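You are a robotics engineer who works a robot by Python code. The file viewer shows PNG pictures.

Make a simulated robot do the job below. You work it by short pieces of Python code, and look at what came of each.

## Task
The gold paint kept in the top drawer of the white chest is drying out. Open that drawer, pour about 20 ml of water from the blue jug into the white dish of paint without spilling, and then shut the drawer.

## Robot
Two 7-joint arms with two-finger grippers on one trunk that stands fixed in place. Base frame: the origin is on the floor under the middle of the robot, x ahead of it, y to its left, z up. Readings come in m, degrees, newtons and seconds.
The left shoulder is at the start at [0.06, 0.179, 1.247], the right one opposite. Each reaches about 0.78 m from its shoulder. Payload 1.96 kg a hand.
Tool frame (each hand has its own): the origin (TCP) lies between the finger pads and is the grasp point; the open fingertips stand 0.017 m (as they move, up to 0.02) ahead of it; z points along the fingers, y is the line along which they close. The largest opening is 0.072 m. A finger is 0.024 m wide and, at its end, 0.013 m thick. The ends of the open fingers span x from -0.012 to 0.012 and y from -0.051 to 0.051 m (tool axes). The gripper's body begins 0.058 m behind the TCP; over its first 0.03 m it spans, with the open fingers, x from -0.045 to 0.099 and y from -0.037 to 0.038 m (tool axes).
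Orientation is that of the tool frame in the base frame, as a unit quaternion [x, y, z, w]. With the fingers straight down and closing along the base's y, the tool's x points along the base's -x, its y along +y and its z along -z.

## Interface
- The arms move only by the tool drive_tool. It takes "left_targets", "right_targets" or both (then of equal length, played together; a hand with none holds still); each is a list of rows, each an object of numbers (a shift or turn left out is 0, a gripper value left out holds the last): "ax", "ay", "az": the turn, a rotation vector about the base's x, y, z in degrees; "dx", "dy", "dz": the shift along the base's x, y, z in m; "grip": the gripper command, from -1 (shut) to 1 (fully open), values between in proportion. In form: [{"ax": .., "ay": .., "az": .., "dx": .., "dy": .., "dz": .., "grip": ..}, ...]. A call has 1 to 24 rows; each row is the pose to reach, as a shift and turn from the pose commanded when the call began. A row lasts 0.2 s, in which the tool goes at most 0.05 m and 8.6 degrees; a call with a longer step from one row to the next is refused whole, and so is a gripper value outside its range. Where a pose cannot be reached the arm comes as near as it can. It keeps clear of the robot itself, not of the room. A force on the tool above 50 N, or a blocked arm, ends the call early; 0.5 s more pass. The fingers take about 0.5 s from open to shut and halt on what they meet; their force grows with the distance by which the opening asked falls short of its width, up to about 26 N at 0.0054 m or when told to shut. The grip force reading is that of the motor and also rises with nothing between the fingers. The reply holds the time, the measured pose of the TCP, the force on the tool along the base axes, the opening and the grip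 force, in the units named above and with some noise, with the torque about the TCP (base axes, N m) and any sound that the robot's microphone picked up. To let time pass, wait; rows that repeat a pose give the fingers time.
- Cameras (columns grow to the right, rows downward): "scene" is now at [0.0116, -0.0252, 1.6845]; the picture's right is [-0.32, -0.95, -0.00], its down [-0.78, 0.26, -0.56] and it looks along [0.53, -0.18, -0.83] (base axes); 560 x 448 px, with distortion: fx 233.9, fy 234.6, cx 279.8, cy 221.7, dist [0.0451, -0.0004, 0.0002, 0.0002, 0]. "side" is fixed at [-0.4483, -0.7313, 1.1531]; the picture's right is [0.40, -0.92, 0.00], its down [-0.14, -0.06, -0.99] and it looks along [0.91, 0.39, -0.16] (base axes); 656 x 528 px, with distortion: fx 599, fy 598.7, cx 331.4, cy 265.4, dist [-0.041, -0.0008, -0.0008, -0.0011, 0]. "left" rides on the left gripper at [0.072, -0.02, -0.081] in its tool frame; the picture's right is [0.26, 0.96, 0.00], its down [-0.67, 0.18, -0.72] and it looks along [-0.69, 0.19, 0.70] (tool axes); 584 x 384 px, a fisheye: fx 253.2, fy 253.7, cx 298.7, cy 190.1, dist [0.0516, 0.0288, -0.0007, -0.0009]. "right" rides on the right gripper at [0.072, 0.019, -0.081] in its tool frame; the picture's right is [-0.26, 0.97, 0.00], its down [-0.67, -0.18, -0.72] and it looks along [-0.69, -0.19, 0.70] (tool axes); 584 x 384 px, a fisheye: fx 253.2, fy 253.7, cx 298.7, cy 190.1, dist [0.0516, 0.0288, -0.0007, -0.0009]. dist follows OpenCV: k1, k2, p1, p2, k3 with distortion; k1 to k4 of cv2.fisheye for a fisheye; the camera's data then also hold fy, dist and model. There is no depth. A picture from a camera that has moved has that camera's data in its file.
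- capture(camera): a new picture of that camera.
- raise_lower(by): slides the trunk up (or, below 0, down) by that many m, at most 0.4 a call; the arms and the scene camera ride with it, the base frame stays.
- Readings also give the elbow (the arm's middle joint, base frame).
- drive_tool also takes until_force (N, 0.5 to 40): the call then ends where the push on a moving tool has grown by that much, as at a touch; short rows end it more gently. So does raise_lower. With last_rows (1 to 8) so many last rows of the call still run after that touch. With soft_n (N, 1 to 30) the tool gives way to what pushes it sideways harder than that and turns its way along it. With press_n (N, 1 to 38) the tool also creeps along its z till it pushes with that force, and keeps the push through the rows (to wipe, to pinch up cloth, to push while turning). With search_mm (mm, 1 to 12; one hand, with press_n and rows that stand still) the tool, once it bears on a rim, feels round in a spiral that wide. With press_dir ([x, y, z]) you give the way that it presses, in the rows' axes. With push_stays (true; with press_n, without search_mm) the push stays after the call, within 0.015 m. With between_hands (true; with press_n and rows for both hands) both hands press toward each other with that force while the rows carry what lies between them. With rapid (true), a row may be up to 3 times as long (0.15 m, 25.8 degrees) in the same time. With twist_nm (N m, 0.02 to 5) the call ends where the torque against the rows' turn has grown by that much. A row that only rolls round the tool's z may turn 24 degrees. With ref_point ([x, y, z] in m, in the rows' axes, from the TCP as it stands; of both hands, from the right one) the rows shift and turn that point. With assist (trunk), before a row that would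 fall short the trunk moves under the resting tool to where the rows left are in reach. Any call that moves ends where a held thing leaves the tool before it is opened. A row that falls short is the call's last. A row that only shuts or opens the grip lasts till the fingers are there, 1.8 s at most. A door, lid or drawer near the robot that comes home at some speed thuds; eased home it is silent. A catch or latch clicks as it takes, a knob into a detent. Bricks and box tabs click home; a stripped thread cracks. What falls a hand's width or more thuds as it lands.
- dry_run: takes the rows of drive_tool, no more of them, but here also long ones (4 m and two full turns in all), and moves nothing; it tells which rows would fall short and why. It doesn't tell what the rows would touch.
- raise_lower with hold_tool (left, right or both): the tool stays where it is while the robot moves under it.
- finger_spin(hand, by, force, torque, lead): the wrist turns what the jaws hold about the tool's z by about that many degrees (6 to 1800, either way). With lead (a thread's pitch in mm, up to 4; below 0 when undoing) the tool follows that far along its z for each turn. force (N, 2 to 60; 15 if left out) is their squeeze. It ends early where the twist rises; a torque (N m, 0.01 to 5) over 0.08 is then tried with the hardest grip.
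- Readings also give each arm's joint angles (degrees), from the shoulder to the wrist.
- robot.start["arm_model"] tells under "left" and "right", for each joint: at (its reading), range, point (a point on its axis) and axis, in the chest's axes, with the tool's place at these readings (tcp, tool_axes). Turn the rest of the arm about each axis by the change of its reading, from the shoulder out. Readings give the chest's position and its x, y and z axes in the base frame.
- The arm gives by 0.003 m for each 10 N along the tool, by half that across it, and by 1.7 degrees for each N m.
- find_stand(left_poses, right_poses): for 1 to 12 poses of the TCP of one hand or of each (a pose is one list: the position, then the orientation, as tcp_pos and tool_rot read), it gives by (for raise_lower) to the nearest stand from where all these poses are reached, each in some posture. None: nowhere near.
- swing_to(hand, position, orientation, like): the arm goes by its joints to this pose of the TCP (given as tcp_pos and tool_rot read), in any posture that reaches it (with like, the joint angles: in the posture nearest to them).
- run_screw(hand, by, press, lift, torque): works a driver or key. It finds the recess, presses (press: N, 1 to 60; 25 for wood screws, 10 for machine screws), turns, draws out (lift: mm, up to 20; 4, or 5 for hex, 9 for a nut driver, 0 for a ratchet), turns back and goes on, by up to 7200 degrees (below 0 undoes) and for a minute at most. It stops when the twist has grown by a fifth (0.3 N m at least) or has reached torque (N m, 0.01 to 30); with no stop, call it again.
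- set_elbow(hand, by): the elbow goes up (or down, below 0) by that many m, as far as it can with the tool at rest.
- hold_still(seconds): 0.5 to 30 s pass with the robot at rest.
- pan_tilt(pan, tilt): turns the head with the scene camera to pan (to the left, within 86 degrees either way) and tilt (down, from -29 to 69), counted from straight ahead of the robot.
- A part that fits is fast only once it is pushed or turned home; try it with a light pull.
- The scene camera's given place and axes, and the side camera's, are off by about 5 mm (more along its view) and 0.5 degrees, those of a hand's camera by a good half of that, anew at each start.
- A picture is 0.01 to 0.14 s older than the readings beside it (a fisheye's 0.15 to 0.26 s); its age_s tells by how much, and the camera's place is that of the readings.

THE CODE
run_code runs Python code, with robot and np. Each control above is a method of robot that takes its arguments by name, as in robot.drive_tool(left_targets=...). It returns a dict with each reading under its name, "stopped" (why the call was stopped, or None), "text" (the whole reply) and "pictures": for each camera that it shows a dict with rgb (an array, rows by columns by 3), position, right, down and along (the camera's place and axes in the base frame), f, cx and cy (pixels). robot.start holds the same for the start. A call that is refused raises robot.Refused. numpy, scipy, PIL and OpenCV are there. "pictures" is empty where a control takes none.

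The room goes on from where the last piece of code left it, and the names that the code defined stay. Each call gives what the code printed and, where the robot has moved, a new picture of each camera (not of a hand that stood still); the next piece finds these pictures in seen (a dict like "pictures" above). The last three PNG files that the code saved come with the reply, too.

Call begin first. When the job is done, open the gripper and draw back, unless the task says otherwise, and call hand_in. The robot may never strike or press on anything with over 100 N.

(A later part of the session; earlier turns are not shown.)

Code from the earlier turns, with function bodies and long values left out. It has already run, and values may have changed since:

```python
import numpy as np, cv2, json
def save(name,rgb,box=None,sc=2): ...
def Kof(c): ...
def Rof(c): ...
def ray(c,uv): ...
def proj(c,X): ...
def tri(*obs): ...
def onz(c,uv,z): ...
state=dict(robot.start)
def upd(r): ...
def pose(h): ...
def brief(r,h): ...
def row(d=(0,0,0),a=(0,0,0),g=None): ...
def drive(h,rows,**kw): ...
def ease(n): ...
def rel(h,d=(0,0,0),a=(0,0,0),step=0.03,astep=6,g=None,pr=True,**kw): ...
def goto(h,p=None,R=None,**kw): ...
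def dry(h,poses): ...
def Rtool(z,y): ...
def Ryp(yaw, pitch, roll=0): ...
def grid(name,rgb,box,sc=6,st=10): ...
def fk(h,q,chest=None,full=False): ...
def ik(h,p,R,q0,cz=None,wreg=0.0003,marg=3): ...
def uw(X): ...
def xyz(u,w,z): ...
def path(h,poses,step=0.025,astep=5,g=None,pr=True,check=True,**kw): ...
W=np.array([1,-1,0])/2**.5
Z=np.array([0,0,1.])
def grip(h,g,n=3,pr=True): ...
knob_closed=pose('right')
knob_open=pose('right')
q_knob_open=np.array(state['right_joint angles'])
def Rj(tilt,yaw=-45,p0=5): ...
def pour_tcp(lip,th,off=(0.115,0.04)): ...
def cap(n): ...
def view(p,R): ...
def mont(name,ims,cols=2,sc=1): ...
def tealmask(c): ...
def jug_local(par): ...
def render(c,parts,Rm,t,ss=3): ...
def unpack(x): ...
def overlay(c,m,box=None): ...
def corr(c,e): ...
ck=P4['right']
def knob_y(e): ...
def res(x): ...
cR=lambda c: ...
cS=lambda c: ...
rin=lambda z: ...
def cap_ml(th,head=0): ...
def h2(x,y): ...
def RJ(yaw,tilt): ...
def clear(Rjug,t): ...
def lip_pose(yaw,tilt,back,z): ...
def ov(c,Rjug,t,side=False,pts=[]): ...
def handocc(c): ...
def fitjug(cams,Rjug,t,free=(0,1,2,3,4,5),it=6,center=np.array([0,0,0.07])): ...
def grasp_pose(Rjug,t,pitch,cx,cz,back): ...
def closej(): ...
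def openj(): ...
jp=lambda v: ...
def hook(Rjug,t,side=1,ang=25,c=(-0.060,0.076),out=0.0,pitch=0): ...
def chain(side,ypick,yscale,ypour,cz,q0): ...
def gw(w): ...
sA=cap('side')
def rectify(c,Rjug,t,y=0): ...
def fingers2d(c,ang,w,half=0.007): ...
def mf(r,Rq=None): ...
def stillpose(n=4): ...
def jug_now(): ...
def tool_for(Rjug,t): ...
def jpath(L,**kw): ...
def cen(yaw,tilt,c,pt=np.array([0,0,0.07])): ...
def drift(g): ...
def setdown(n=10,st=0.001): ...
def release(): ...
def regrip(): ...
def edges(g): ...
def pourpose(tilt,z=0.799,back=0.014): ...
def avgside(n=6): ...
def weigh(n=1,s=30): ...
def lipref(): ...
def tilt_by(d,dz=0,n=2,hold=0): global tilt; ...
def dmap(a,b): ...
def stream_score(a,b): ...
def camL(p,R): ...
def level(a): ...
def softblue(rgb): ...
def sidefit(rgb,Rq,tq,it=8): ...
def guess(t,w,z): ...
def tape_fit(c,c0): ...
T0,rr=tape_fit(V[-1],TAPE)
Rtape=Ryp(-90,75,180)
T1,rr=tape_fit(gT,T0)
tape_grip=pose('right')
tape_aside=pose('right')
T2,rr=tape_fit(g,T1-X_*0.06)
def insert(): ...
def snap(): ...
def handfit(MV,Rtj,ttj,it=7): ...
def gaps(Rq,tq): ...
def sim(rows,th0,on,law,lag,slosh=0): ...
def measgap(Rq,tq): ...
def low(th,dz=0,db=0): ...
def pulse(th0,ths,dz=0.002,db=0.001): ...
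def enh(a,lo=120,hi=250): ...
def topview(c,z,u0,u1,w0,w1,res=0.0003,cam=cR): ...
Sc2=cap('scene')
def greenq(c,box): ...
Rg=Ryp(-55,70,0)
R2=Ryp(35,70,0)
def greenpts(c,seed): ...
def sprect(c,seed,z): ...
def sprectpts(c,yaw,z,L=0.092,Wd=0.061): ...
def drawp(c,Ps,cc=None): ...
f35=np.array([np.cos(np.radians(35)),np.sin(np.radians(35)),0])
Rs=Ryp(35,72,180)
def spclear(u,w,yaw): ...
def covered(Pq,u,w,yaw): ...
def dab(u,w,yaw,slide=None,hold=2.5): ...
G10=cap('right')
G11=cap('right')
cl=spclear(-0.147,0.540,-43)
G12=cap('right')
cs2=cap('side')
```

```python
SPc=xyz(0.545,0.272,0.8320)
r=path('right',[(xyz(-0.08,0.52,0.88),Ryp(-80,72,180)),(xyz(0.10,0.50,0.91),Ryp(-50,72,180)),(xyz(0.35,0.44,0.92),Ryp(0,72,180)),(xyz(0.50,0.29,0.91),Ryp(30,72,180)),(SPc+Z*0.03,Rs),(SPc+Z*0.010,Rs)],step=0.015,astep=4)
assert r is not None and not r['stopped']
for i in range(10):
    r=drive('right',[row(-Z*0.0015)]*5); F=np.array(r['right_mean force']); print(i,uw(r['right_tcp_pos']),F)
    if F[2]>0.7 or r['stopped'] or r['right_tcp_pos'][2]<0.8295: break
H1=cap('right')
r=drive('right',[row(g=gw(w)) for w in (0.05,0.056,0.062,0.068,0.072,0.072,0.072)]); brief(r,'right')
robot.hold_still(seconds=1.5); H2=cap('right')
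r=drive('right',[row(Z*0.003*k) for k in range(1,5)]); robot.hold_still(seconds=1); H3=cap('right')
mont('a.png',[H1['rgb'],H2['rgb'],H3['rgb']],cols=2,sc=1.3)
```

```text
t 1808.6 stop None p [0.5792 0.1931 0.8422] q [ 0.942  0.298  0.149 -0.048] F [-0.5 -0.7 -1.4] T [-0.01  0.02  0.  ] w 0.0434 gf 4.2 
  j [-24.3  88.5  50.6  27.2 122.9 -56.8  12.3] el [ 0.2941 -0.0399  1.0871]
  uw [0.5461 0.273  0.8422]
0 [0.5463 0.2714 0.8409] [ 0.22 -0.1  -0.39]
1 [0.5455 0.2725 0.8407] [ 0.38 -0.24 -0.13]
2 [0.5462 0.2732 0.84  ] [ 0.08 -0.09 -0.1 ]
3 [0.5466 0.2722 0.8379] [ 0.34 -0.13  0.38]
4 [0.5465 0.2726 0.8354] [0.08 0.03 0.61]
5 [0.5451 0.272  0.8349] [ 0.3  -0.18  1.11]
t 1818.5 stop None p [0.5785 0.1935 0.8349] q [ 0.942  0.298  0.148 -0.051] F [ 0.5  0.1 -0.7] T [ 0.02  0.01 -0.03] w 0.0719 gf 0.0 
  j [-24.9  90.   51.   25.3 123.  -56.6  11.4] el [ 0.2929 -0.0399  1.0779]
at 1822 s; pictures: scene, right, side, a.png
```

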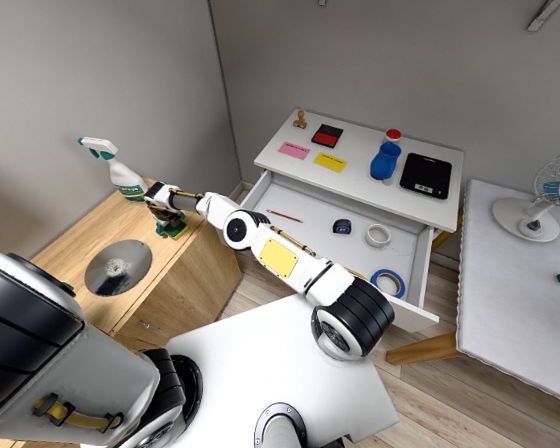

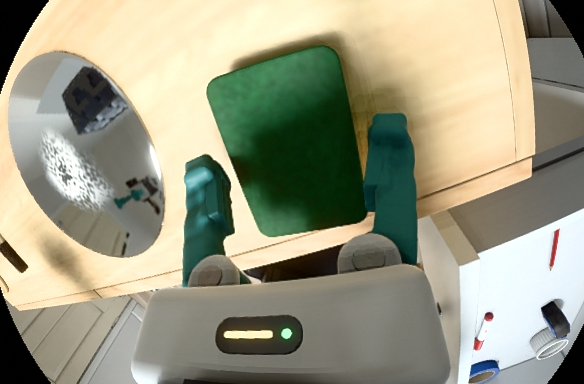

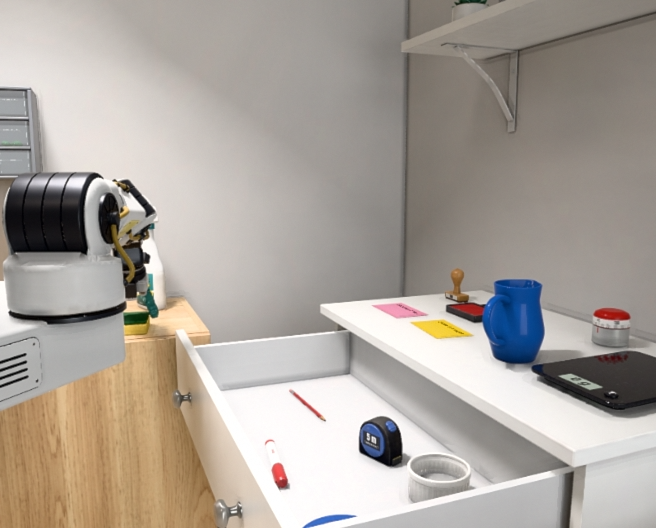

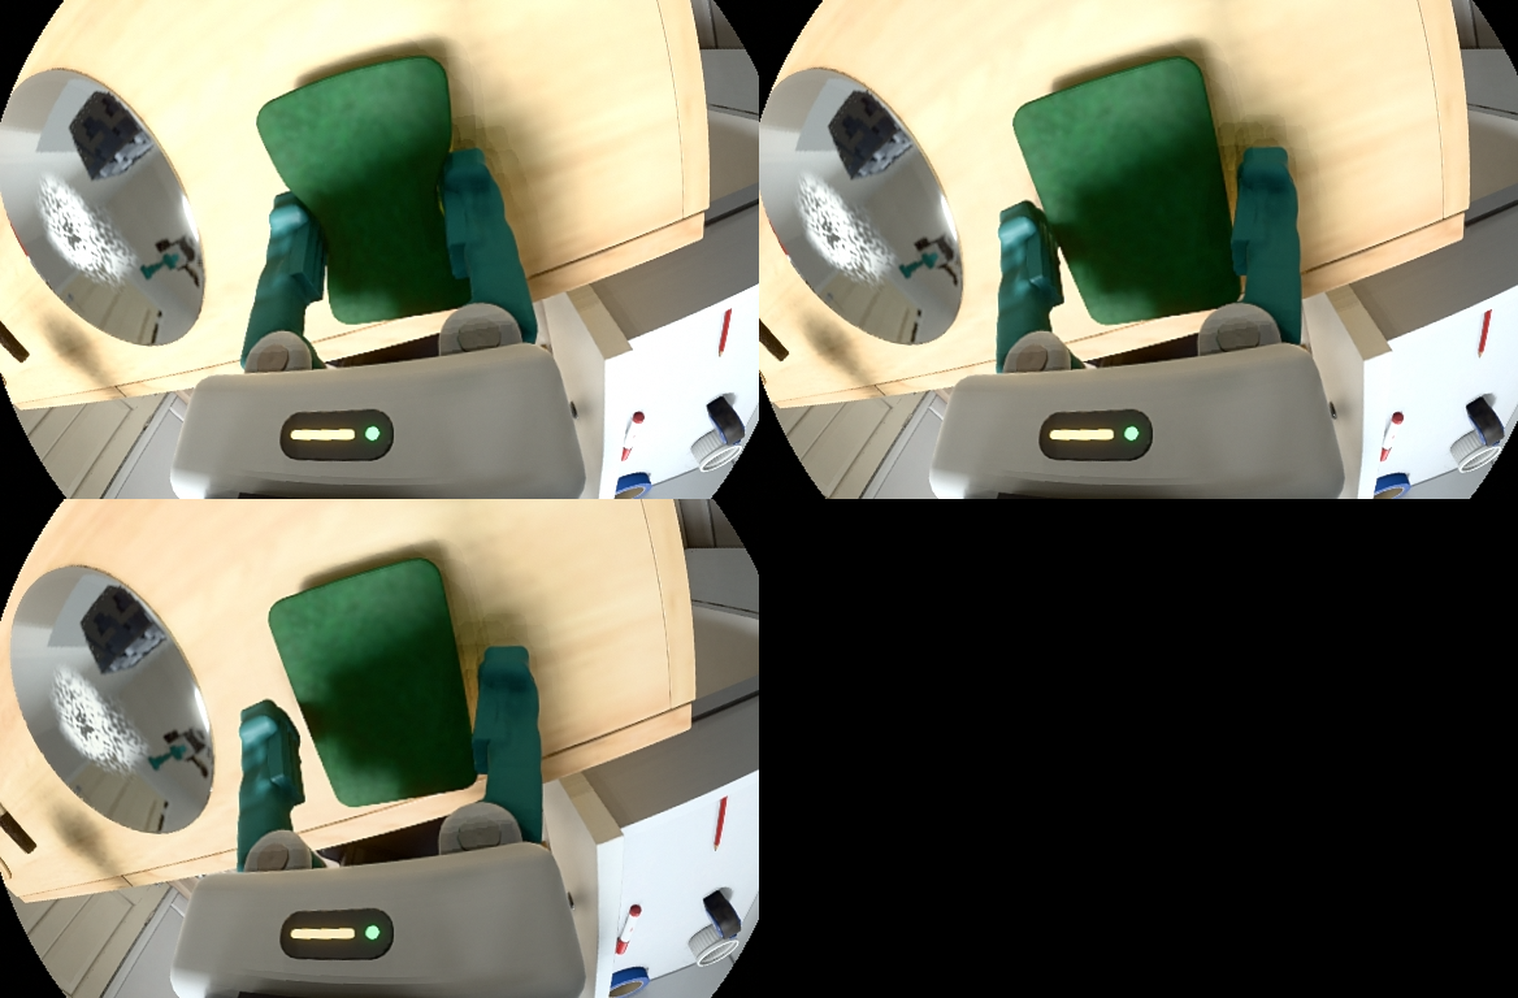

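```python
r=path('right',[(SPc+Z*0.06,Rs)],step=0.008,pr=False); robot.hold_still(seconds=0.5); H4=cap('right'); print(sprect(cR(H4),(300,130),0.828))
r=path('right',[(xyz(0.42,0.33,0.95),Ryp(25,72,180)),(xyz(0.15,0.45,0.97),Ryp(-25,72,180)),(xyz(-0.12,0.50,0.93),Rtape)],step=0.025)
SPd=xyz(0.545,0.272,0.826)
r=path('left',[(SPd+Z*0.12-f35*0.05,R2),(SPd+Z*0.07,R2)],step=0.02)
robot.hold_still(seconds=0.7); L6=cap('left'); print(sprect(L6,(300,90),0.828)); Sc4=cap('scene')
save('a.png',drawp(L6,[sprectpts(SPd,35,0.828)]),sc=1.6)
```

```text
(array([578.9, 198. ]), array([94.9, 64.7]), 35.9)
t 1832.5 stop None p [ 0.27   -0.4358  0.9313] q [ 0.702 -0.7    0.094  0.093] F [ 0.  -0.2 -0.5] T [ 0.    0.04 -0.02] w 0.0719 gf 0.0 
  j [ 66.4  14.1  22.2 133.9 142.7 -26.7  77.2] el [ 0.1106 -0.2631  1.3557]
  uw [-0.1172  0.4991  0.9313]
t 1837.5 stop None p [0.5772 0.193  0.8956] q [-0.296  0.94   0.052  0.164] F [-1.   0.3 -0.8] T [-0.02  0.03  0.02] w 0.0719 gf 0.0 
  j [-31.2  53.4 -39.8  89.1  32.6  33.5  18.3] el [0.272  0.0772 1.2426]
  uw [0.5446 0.2717 0.8956]
(array([584.2, 195.9]), array([94.6, 63.1]), 35.6)
at 1838 s; pictures: scene, right, left, side, a.png
```

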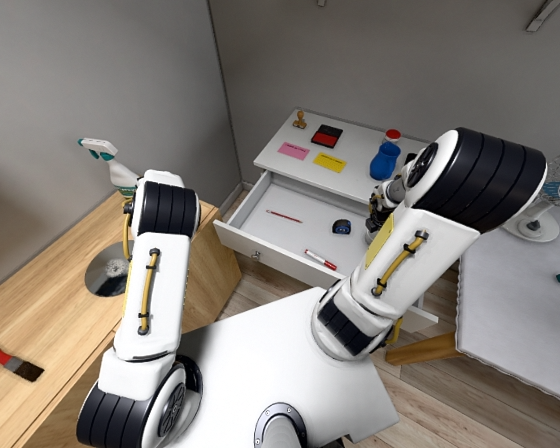

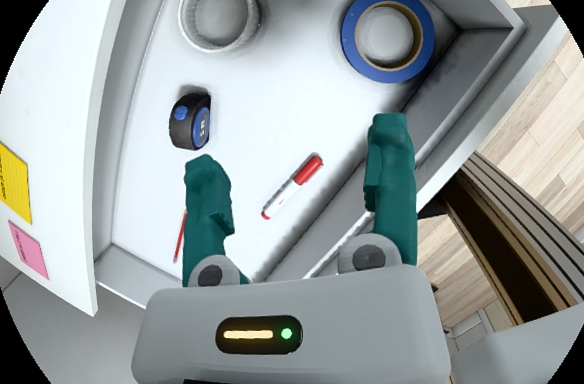

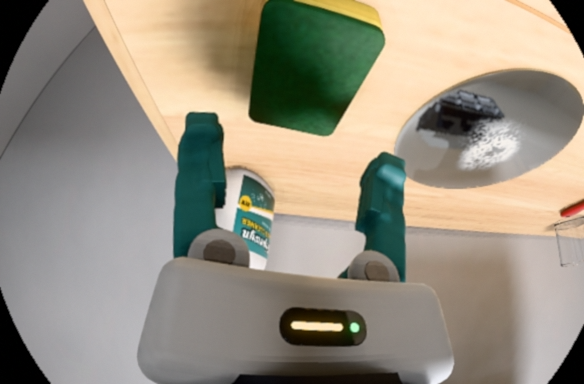

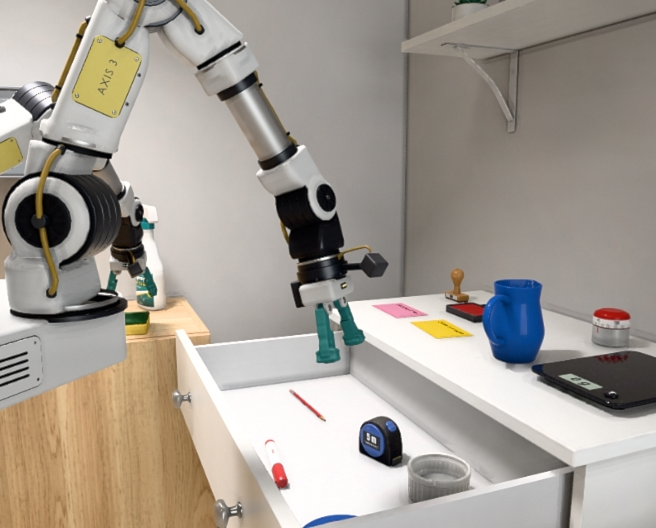

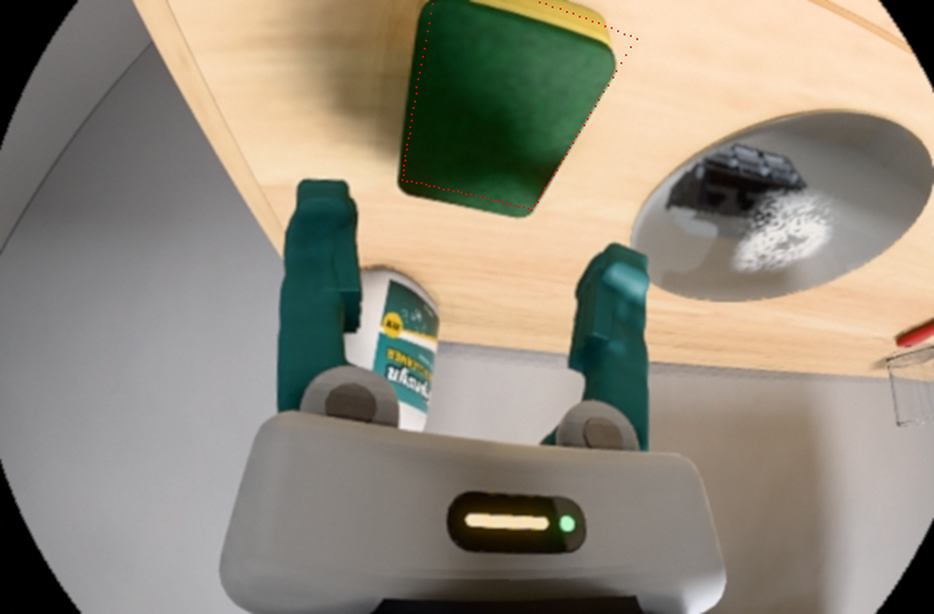

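```python
SPd=np.array([0.5842,0.1959,0.8285])
r=goto('left',SPd+Z*0.03,R2,step=0.008,pr=False)
pt=np.mean([upd(robot.hold_still(seconds=0.5))['left_tcp_pos'] for i in range(3)],axis=0); d=SPd-pt; print(d)
r=drive('left',[row([d[0],d[1],0])]*3)
r=drive('left',[row(Z*d[2]*k/10) for k in range(1,11)],until_force=2.5); brief(r,'left')
r=drive('left',[row(g=gw(w)) for w in (0.067,0.063,0.059,0.055,0.051,0.051,0.051)]); brief(r,'left')
robot.hold_still(seconds=0.5); K1=cap('left')
r=drive('left',[row(Z*0.005*k) for k in range(1,6)])
robot.hold_still(seconds=0.5); K2=cap('left')
SP0f=np.array([0.6078,0.1980,0.8285])
r=path('left',[(SP0f+Z*0.025,Rg)],step=0.01,astep=4)
robot.hold_still(seconds=0.5); K3=cap('left')
mont('a.png',[K1['rgb'],K2['rgb'],K3['rgb']],cols=2,sc=1.3)
```

```text
[-0.0003 -0.0002 -0.0302]
t 1844.5 stop None p [0.5854 0.1952 0.8291] q [-0.296  0.94   0.052  0.164] F [-0.8  0.6  0.8] T [0.03 0.   0.01] w 0.0719 gf 0.1 
  j [-27.4  63.3 -35.8  83.7  37.1  28.5  16.9] el [0.2932 0.0816 1.1977]
t 1846.9 stop None p [0.5838 0.1966 0.8302] q [-0.296  0.939  0.054  0.165] F [-0.3  0.5  2.1] T [ 0.01 -0.03 -0.01] w 0.0505 gf 4.2 
  j [-27.6  63.1 -35.9  84.   37.   28.3  17. ] el [0.2933 0.0805 1.1993]
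t 1854.2 stop None p [0.6068 0.1977 0.8544] q [ 0.453  0.874 -0.084  0.152] F [ 0.5 -1.  -0.7] T [ 0.02  0.01 -0.03] w 0.0505 gf 3.5 
  j [ 10.6  60.3   4.   69.5  21.6  43.5 -78.7] el [0.3083 0.2252 1.2068]
  uw [0.5689 0.2893 0.8544]
at 1855 s; pictures: scene, left, side, a.png
```

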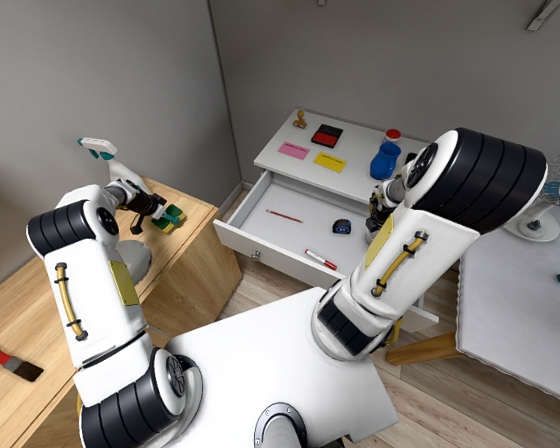

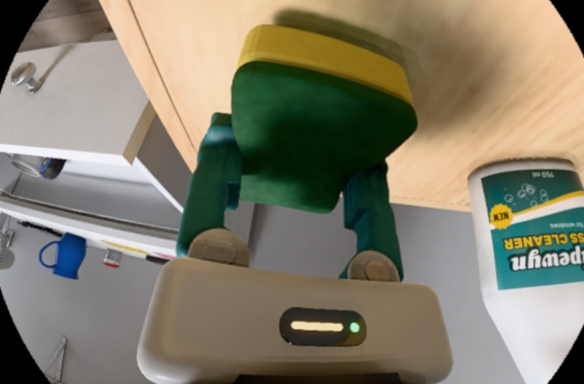

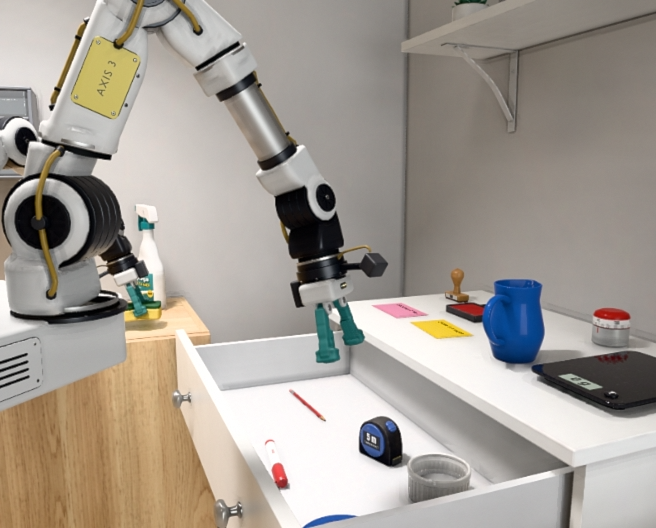

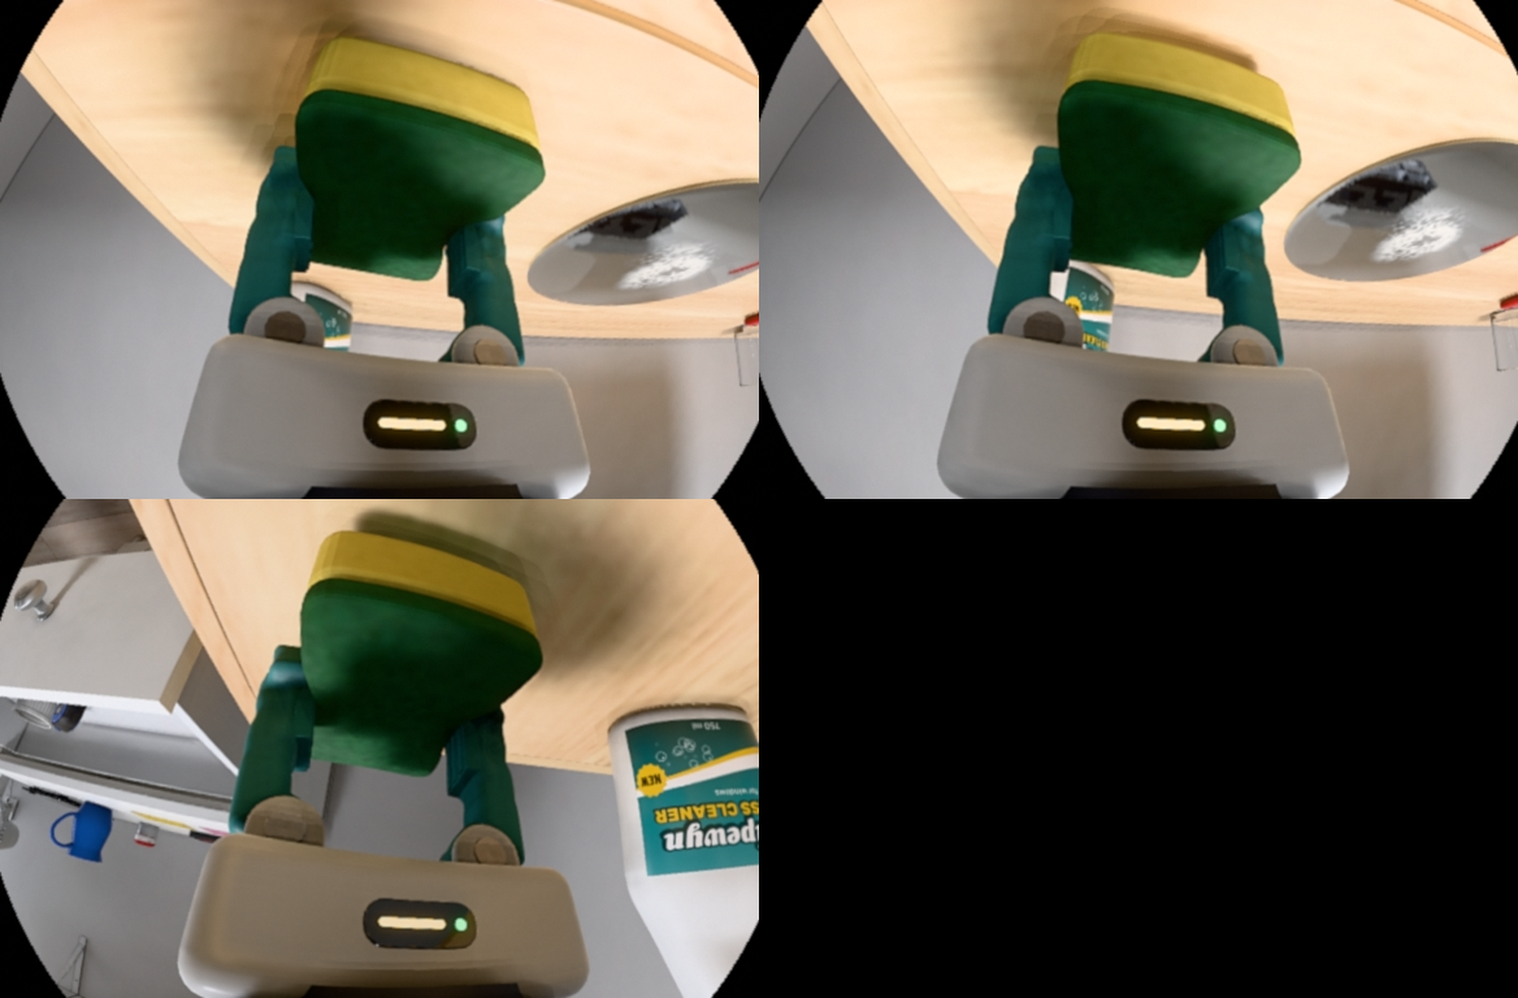

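```python
r=goto('left',SP0f+Z*0.008,Rg,step=0.005,pr=False)
for i in range(10):
    r=drive('left',[row(-Z*0.0015)]*5); F=np.array(r['left_mean force']); print(i,r['left_tcp_pos'],F)
    if F[2]>0.8 or r['stopped'] or r['left_tcp_pos'][2]<0.8285: break
r=drive('left',[row(g=gw(w)) for w in (0.056,0.062,0.068,0.072,0.072,0.072)]); brief(r,'left')
robot.hold_still(seconds=1.5); K4=cap('left')
r=drive('left',[row(Z*0.003*k) for k in range(1,5)]); robot.hold_still(seconds=1); K5=cap('left')
r=drive('left',[row(Z*0.004*k) for k in range(1,9)]); robot.hold_still(seconds=1); K6=cap('left')
print(sprect(K6,(300,90),0.828))
mont('a.png',[drawp(k,[sprectpts(SP0f,-55,0.828)]) for k in (K4,K5,K6)],cols=2,sc=1.3)
```

```text
0 [0.6081, 0.1977, 0.8342] [0.1  0.05 0.25]
1 [0.6086, 0.1988, 0.8335] [ 0.2  -0.09  0.03]
2 [0.6083, 0.1974, 0.8324] [ 0.05 -0.52  0.57]
3 [0.6075, 0.1974, 0.8304] [-0.08 -0.09  1.11]
t 1862.5 stop None p [0.6075 0.1972 0.8301] q [ 0.458  0.872 -0.081  0.153] F [0.5 0.  0.3] T [ 0.03  0.   -0.02] w 0.072 gf 0.1 
  j [ 10.7  63.9   4.4  67.7  21.4  41.6 -79.7] el [0.3135 0.2243 1.1918]
(array([607.8, 198. ]), array([63.4, 94.6]), 34.0)
at 1869 s; pictures: scene, left, side, a.png
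```

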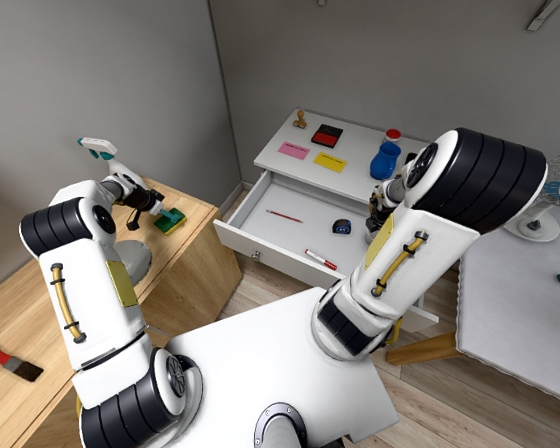

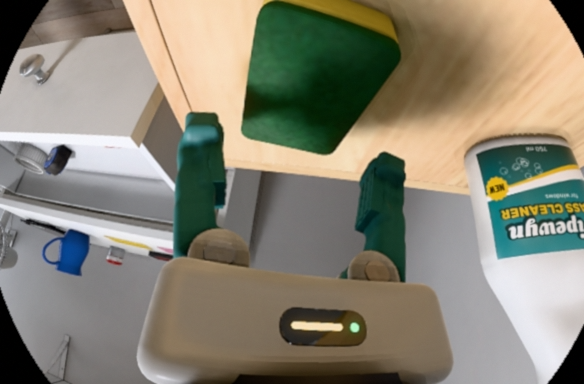

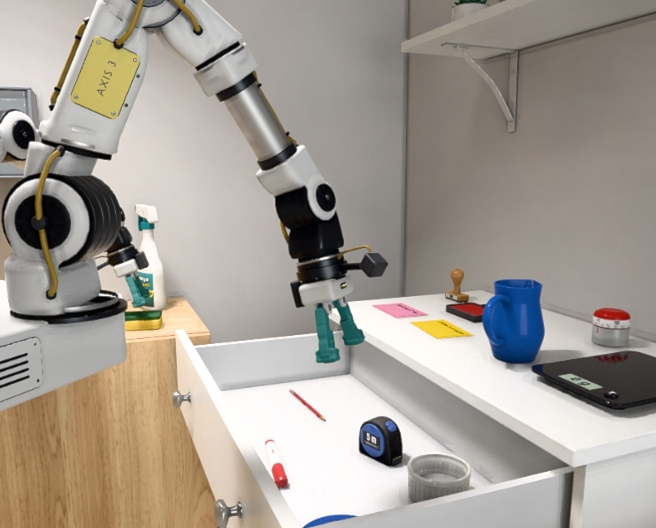

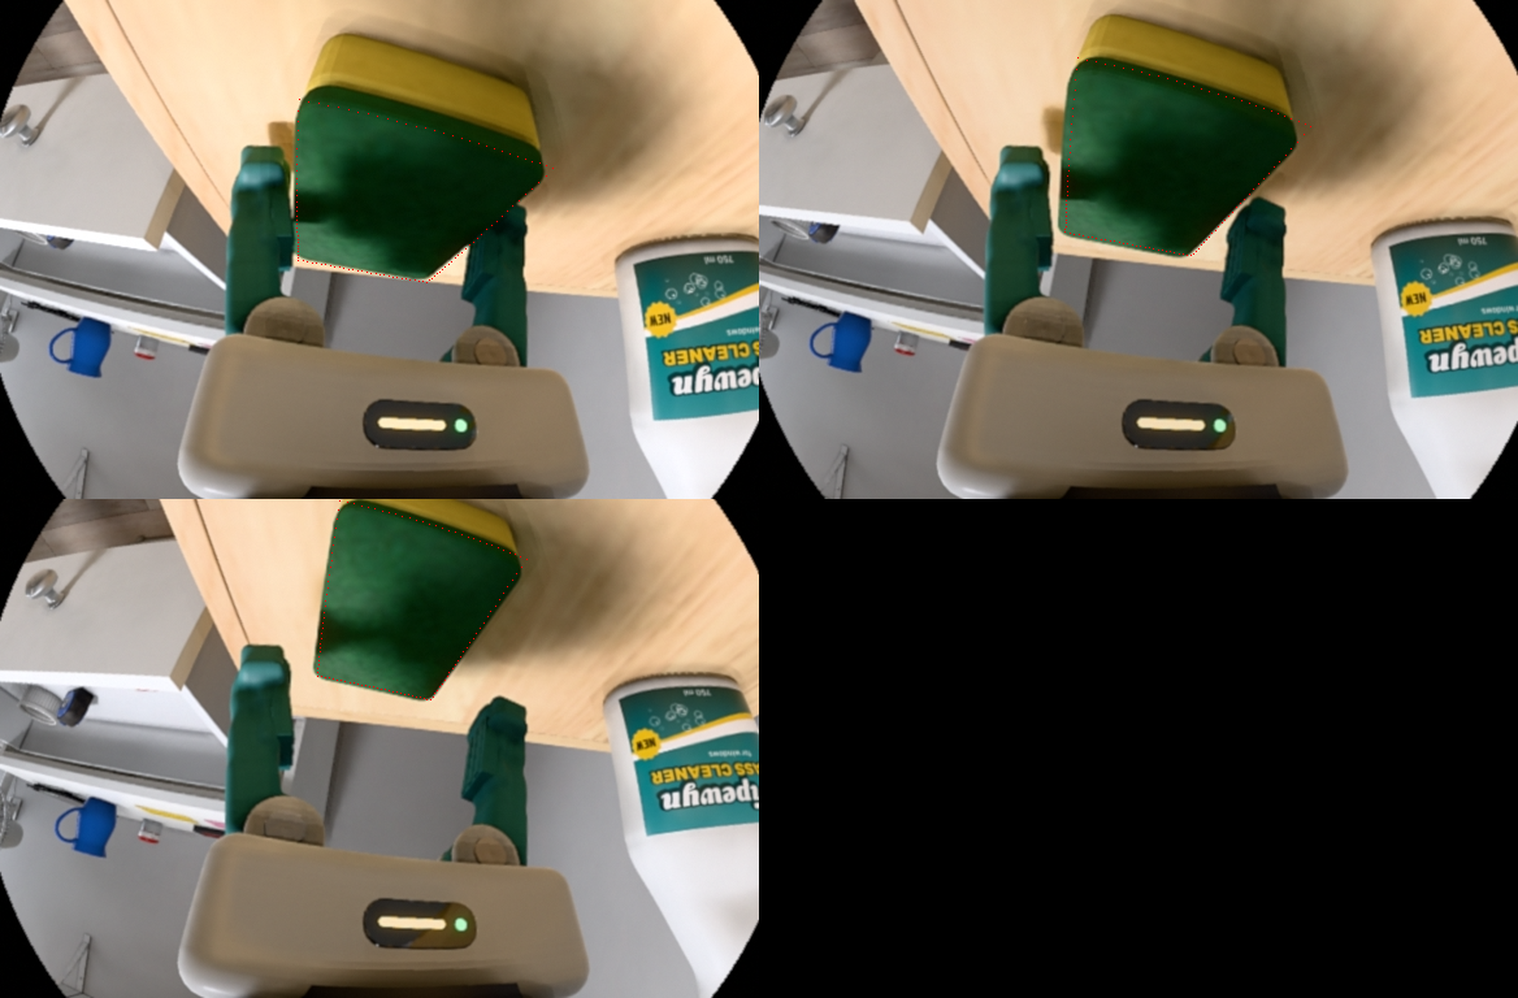

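```python
r=path('left',[(SP0f+Z*0.10-Ryp(-55,0).apply([0,0,0.03]),Rg),(np.array([0.36,0.30,1.0]),Ryp(20,75,0))],step=0.02)
Sc5=cap('scene'); print('sponge',sprect(Sc5,(170,219),0.828),sprect(Sc2,(170,219),0.828))
r=path('right',[(tape_aside+Z*0.13+np.array([0.02,0,0]),Rtape),(tape_aside+Z*0.055,Rtape)],step=0.015,g=gw(0.04))
robot.hold_still(seconds=0.5); gt=cap('right'); Tn,rn=tape_fit(gt,T2); print(uw(Tn),uw(T2),rn, 'T0',uw(T0),'T1',uw(T1), tape_aside-T2, tape_grip[0]-T0)
save('a.png',gt['rgb'],sc=2)
```

```text
t 1873.7 stop None p [0.3599 0.302  1.0001] q [-0.175  0.976  0.026  0.13 ] F [ 0.7 -0.8 -0.1] T [ 0.   -0.02  0.  ] w 0.072 gf 0.1 
  j [  3.7  -2.5 -18.7 135.9  -0.8  31.2  -1.6] el [0.0804 0.1939 1.372 ]
  uw [0.468  0.0409 1.0001]
sponge (array([608.1, 202.7]), array([62.6, 91.1]), 34.6) (array([609.6, 201.6]), array([62.9, 90.8]), 35.6)
Traceback (most recent call last):
  File "code132", line 3, in <module>
    r=path('right',[(tape_aside+Z*0.13+np.array([0.02,0,0]),Rtape),(tape_aside+Z*0.055,Rtape)],step=0.015,g=gw(0.04))
                     ~~~~~~~~~~^~~~~~~
ValueError: setting an array element with a sequence. The requested array has an inhomogeneous shape after 1 dimensions. The detected shape was (2,) + inhomogeneous part.
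at 1874 s; pictures: scene, left, side
```

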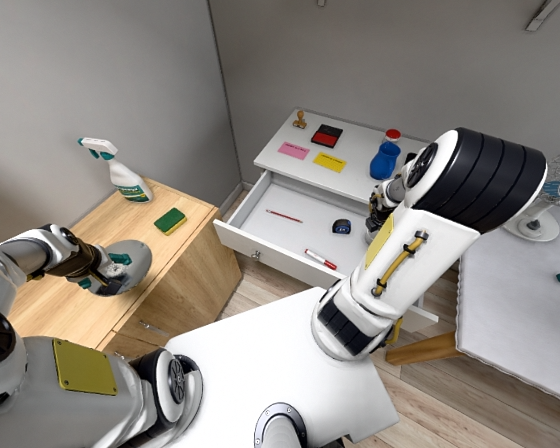

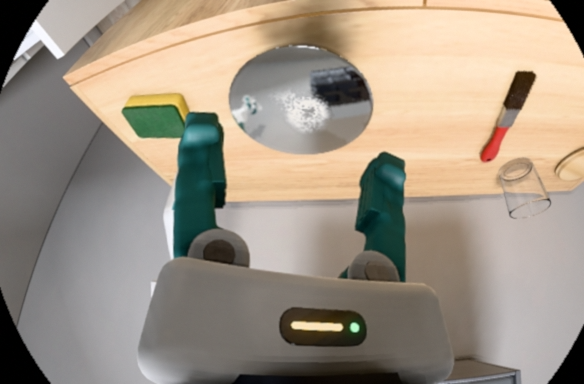

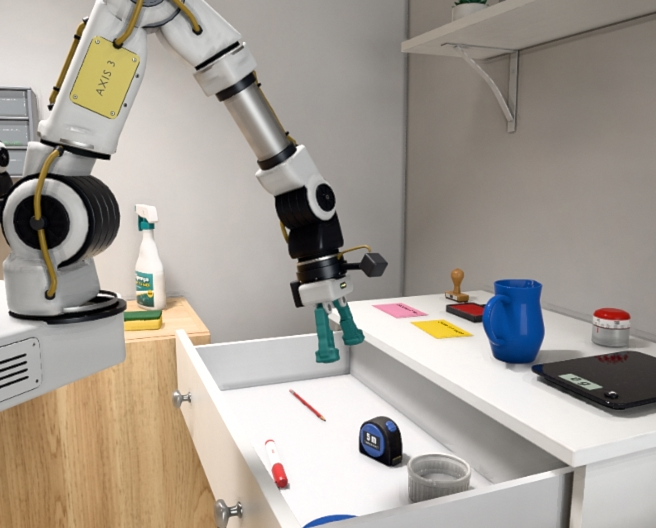

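```python
pa=np.array(tape_aside[0]); pg=np.array(tape_grip[0])
r=path('right',[(pa+Z*0.15+np.array([0.02,0,0]),Rtape),(pa+Z*0.05,Rtape)],step=0.015,g=gw(0.04))
robot.hold_still(seconds=0.5); gt=cap('right'); Tn,rn=tape_fit(gt,T2); print(uw(Tn),uw(T2),rn, 'T0',uw(T0),'T1',uw(T1), pa-T2, pg-T0)
save('a.png',gt['rgb'],sc=2)
```

```text
t 1876.8 stop None p [ 0.2056 -0.4871  0.771 ] q [-0.7    0.703 -0.091 -0.091] F [-0.5 -0.3  0.5] T [-0.02 -0.02 -0.01] w 0.0403 gf 0.1 
  j [ 36.2  51.2 -23.4 125.2 123.9  10.2  97.2] el [ 0.2361 -0.3263  1.2447]
  uw [-0.1991  0.4898  0.771 ]
[-0.2286  0.4571  0.7216] [-0.2277  0.4578  0.7216] 0.04779377128477426 T0 [-0.1876  0.4944  0.7216] T1 [-0.1886  0.4988  0.7216] [ 0.0446 -0.0014  0.0018] [ 0.05   -0.0025  0.0015]
at 1877 s; pictures: scene, right, side, a.png
```

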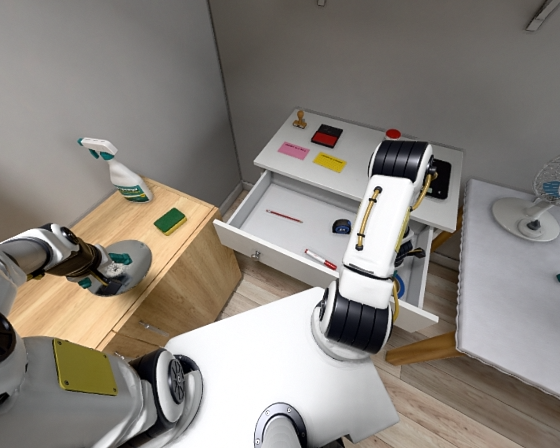

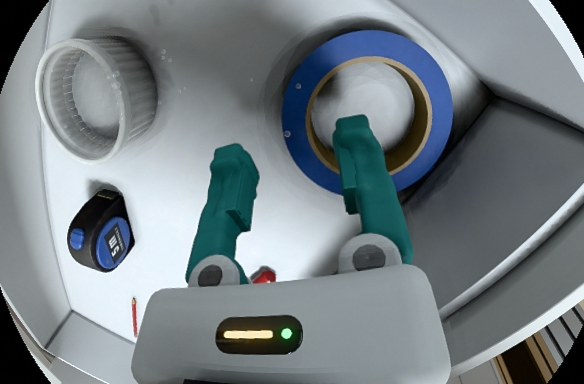

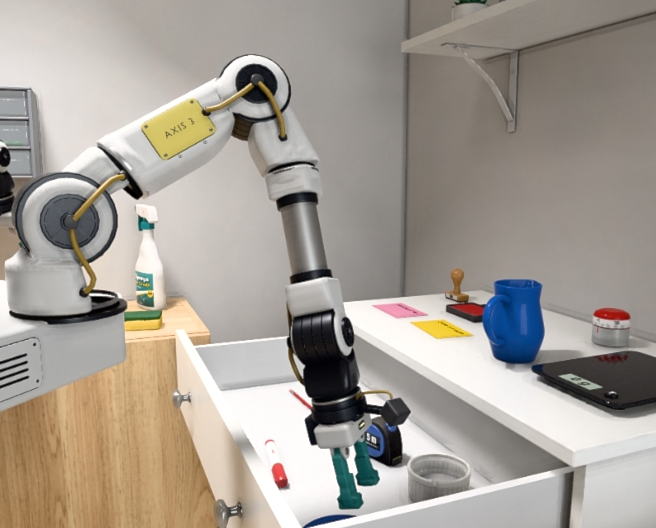

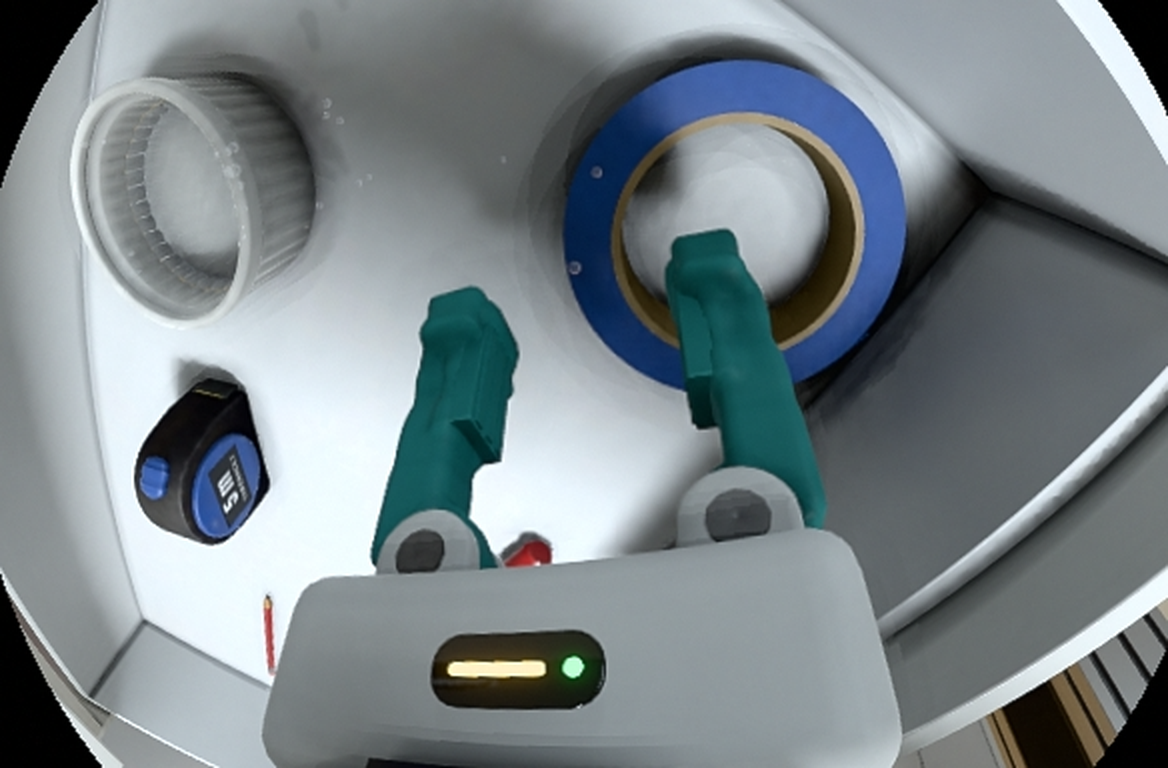

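```python
pt,_=stillpose(3); d=pa-pt; print(d)
r=drive('right',[row([d[0],d[1],0])]*3)
r=drive('right',[row(Z*d[2]*k/14) for k in range(1,15)],until_force=2.5); brief(r,'right')
assert r['right_tcp_pos'][2]<0.727
r=drive('right',[row(g=gw(w)) for w in (0.032,0.025,0.019,0.013,0.013,0.013)]); brief(r,'right')
assert r['right_width']>0.0135
d=pg-pa; d[2]=0.0005
r=drive('right',[row(d*k/20) for k in range(1,21)],until_force=6); brief(r,'right')
r=drive('right',[row(-Z*0.0005,g=gw(w)) for w in (0.02,0.028,0.036,0.04,0.04,0.04)]); brief(r,'right')
r=drive('right',[row(Z*0.005*k) for k in range(1,11)])
r=path('right',[(xyz(-0.17,0.55,0.82),Rtape)],step=0.012)
robot.hold_still(seconds=0.5); gt2=cap('right'); Tn,rn=tape_fit(gt2,T0); print(uw(Tn),uw(T0),uw(T1))
cs=cap('side'); save('a.png',gt2['rgb'],sc=2); mont('b.png',[sA['rgb'][380:528,240:520],cs['rgb'][380:528,240:520]],cols=1,sc=3.5)
```

```text
[ 0.0017  0.0009 -0.0477]
t 1882.6 stop None p [ 0.207  -0.4853  0.7243] q [-0.7    0.703 -0.091 -0.091] F [ 0.  -0.4  0.2] T [ 0.02 -0.01  0.01] w 0.0403 gf 0.0 
  j [ 31.9  63.3 -25.9 119.5 131.9  16.1  96.1] el [ 0.2674 -0.3264  1.1935]
t 1885.0 stop None p [ 0.2079 -0.4854  0.7224] q [-0.7    0.703 -0.092 -0.09 ] F [0.7 0.4 0.6] T [-0.01 -0.08  0.01] w 0.0163 gf 11.7 
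  j [ 32.   63.4 -25.8 119.4 131.9  16.2  96.2] el [ 0.2687 -0.3288  1.1938]
t 1890.0 stop None p [ 0.2667 -0.4847  0.7236] q [-0.7    0.703 -0.091 -0.09 ] F [ 0.2  0.3 -0.3] T [-0.02 -0.01  0.  ] w 0.0163 gf 12.1 
  j [ 34.5  61.  -16.4 112.5 128.9   4.1 100.2] el [ 0.2638 -0.3307  1.2039]
t 1892.2 stop None p [ 0.2675 -0.4845  0.7236] q [-0.7    0.703 -0.09  -0.092] F [-0.6 -1.1  0.4] T [-0.02 -0.03  0.01] w 0.0395 gf 0.0 
  j [ 34.3  61.1 -16.4 112.5 128.9   3.9 100.3] el [ 0.2646 -0.3272  1.2025]
t 1896.7 stop None p [ 0.2706 -0.5106  0.8193] q [ 0.703 -0.699  0.093  0.092] F [-0.2  0.7 -0.3] T [-0.01 -0.01  0.  ] w 0.0395 gf 0.1 
  j [ 57.2  41.6   4.1 117.2 127.3 -14.2  85.9] el [ 0.175  -0.3511  1.2801]
  uw [-0.1697  0.5524  0.8193]
[-0.1855  0.4996  0.7216] [-0.1876  0.4944  0.7216] [-0.1886  0.4988  0.7216]
at 1897 s; pictures: scene, right, side, a.png, b.png
```

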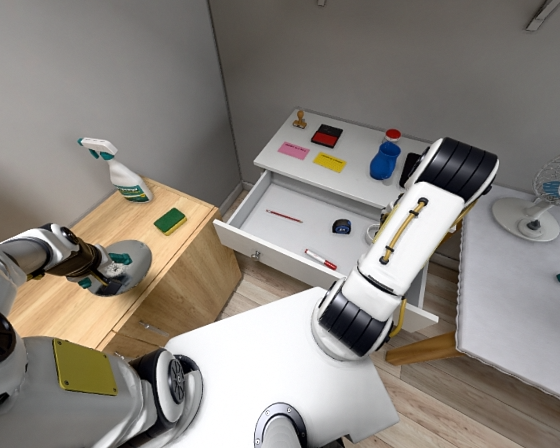

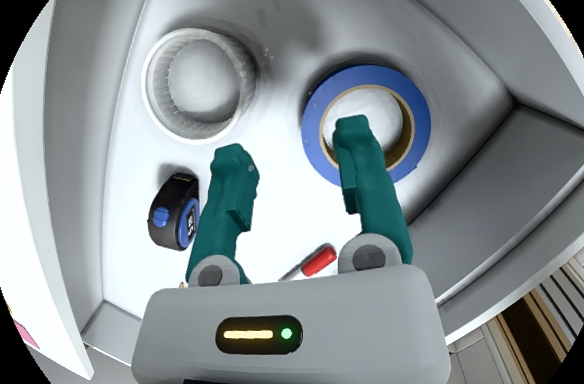

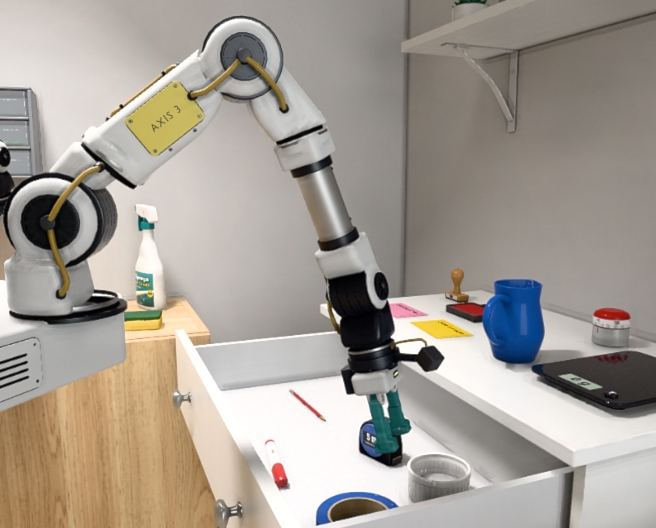

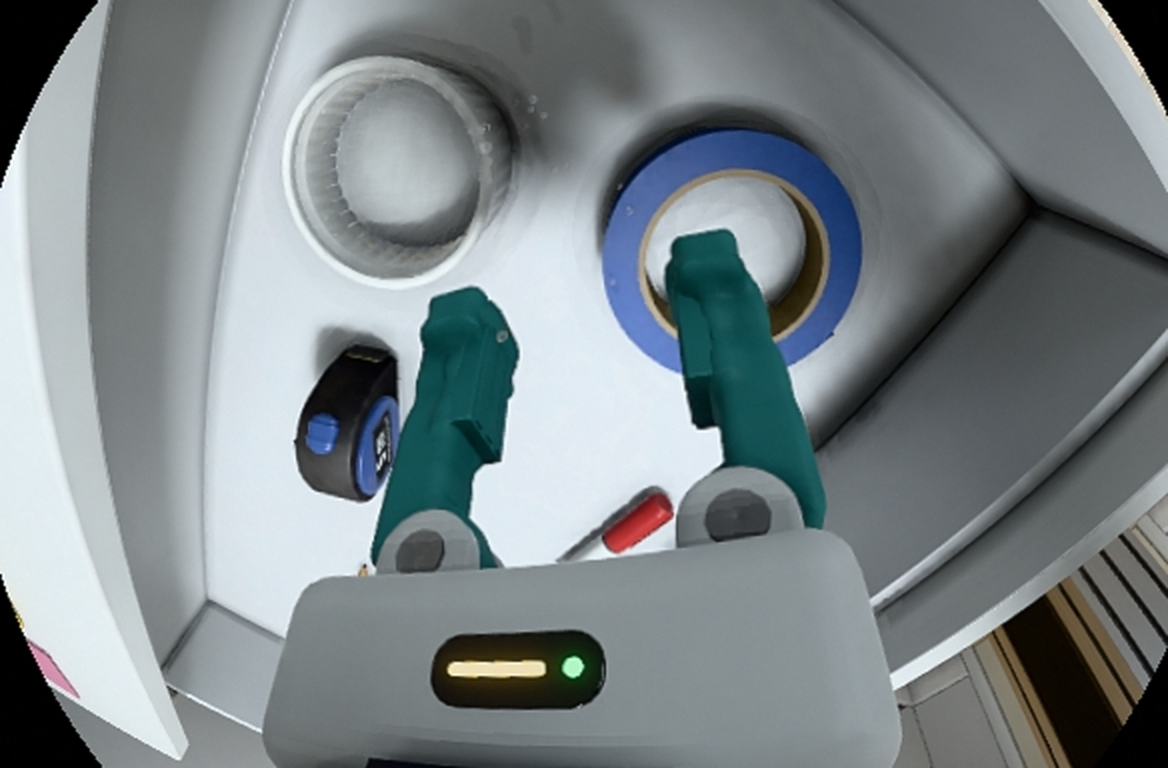

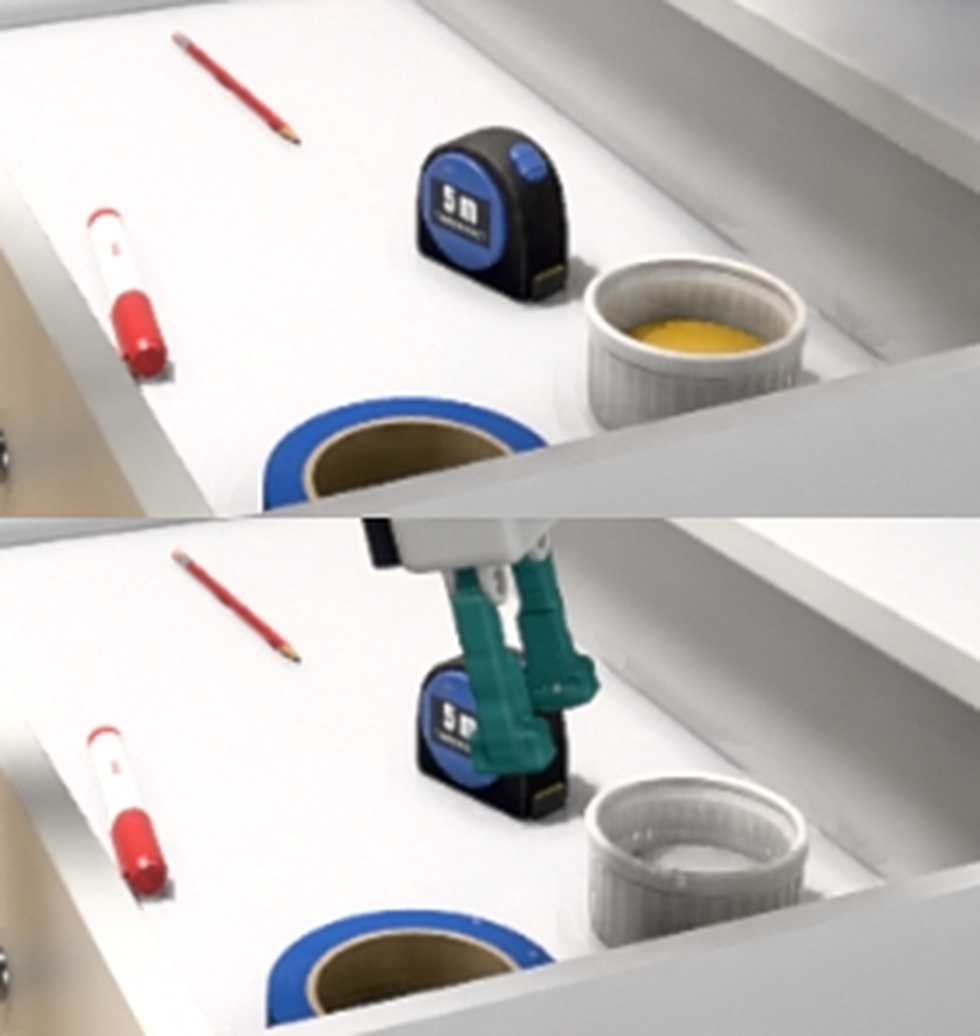

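```python
r=path('right',[(xyz(-0.15,0.52,0.98),Rtape)],step=0.02,g=1)
print(knob_open,knob_closed,q_knob_open)
for h in ('left','right'):
    try: print(h,fk(h,q_knob_open)[0])
    except Exception as e: print(e)
print(state['chest position'])
save('a.png',ck['rgb'],sc=1.5)
```

```text
t 1899.6 stop None p [ 0.2621 -0.4709  0.9791] q [-0.7    0.701 -0.094 -0.092] F [ 0.5 -0.1  1. ] T [ 0.   -0.01 -0.01] w 0.0716 gf 0.0 
  j [ 75.4   9.4  26.  127.7 155.2 -34.5  59.4] el [ 0.0929 -0.2459  1.3625]
  uw [-0.1476  0.5183  0.9791]
(array([ 0.3985, -0.0581,  0.7407]), Rotation.from_matrix(array([[-0.2949,  0.703 ,  0.6471],
                            [ 0.3   ,  0.7111, -0.6359],
                            [-0.9072,  0.0066, -0.4206]]))) (array([ 0.6415, -0.3007,  0.7417]), Rotation.from_matrix(array([[-0.2957,  0.7019,  0.648 ],
                            [ 0.2986,  0.7122, -0.6353],
                            [-0.9074,  0.0056, -0.4202]]))) [-43.6  75.7   3.9 101.1  90.3 -68.9  -3. ]
left [0.399  0.0596 0.746 ]
right [ 0.3991 -0.0581  0.746 ]
[0.0017, -0.0002, 1.1008]
at 1900 s; pictures: scene, right, side, a.png
```

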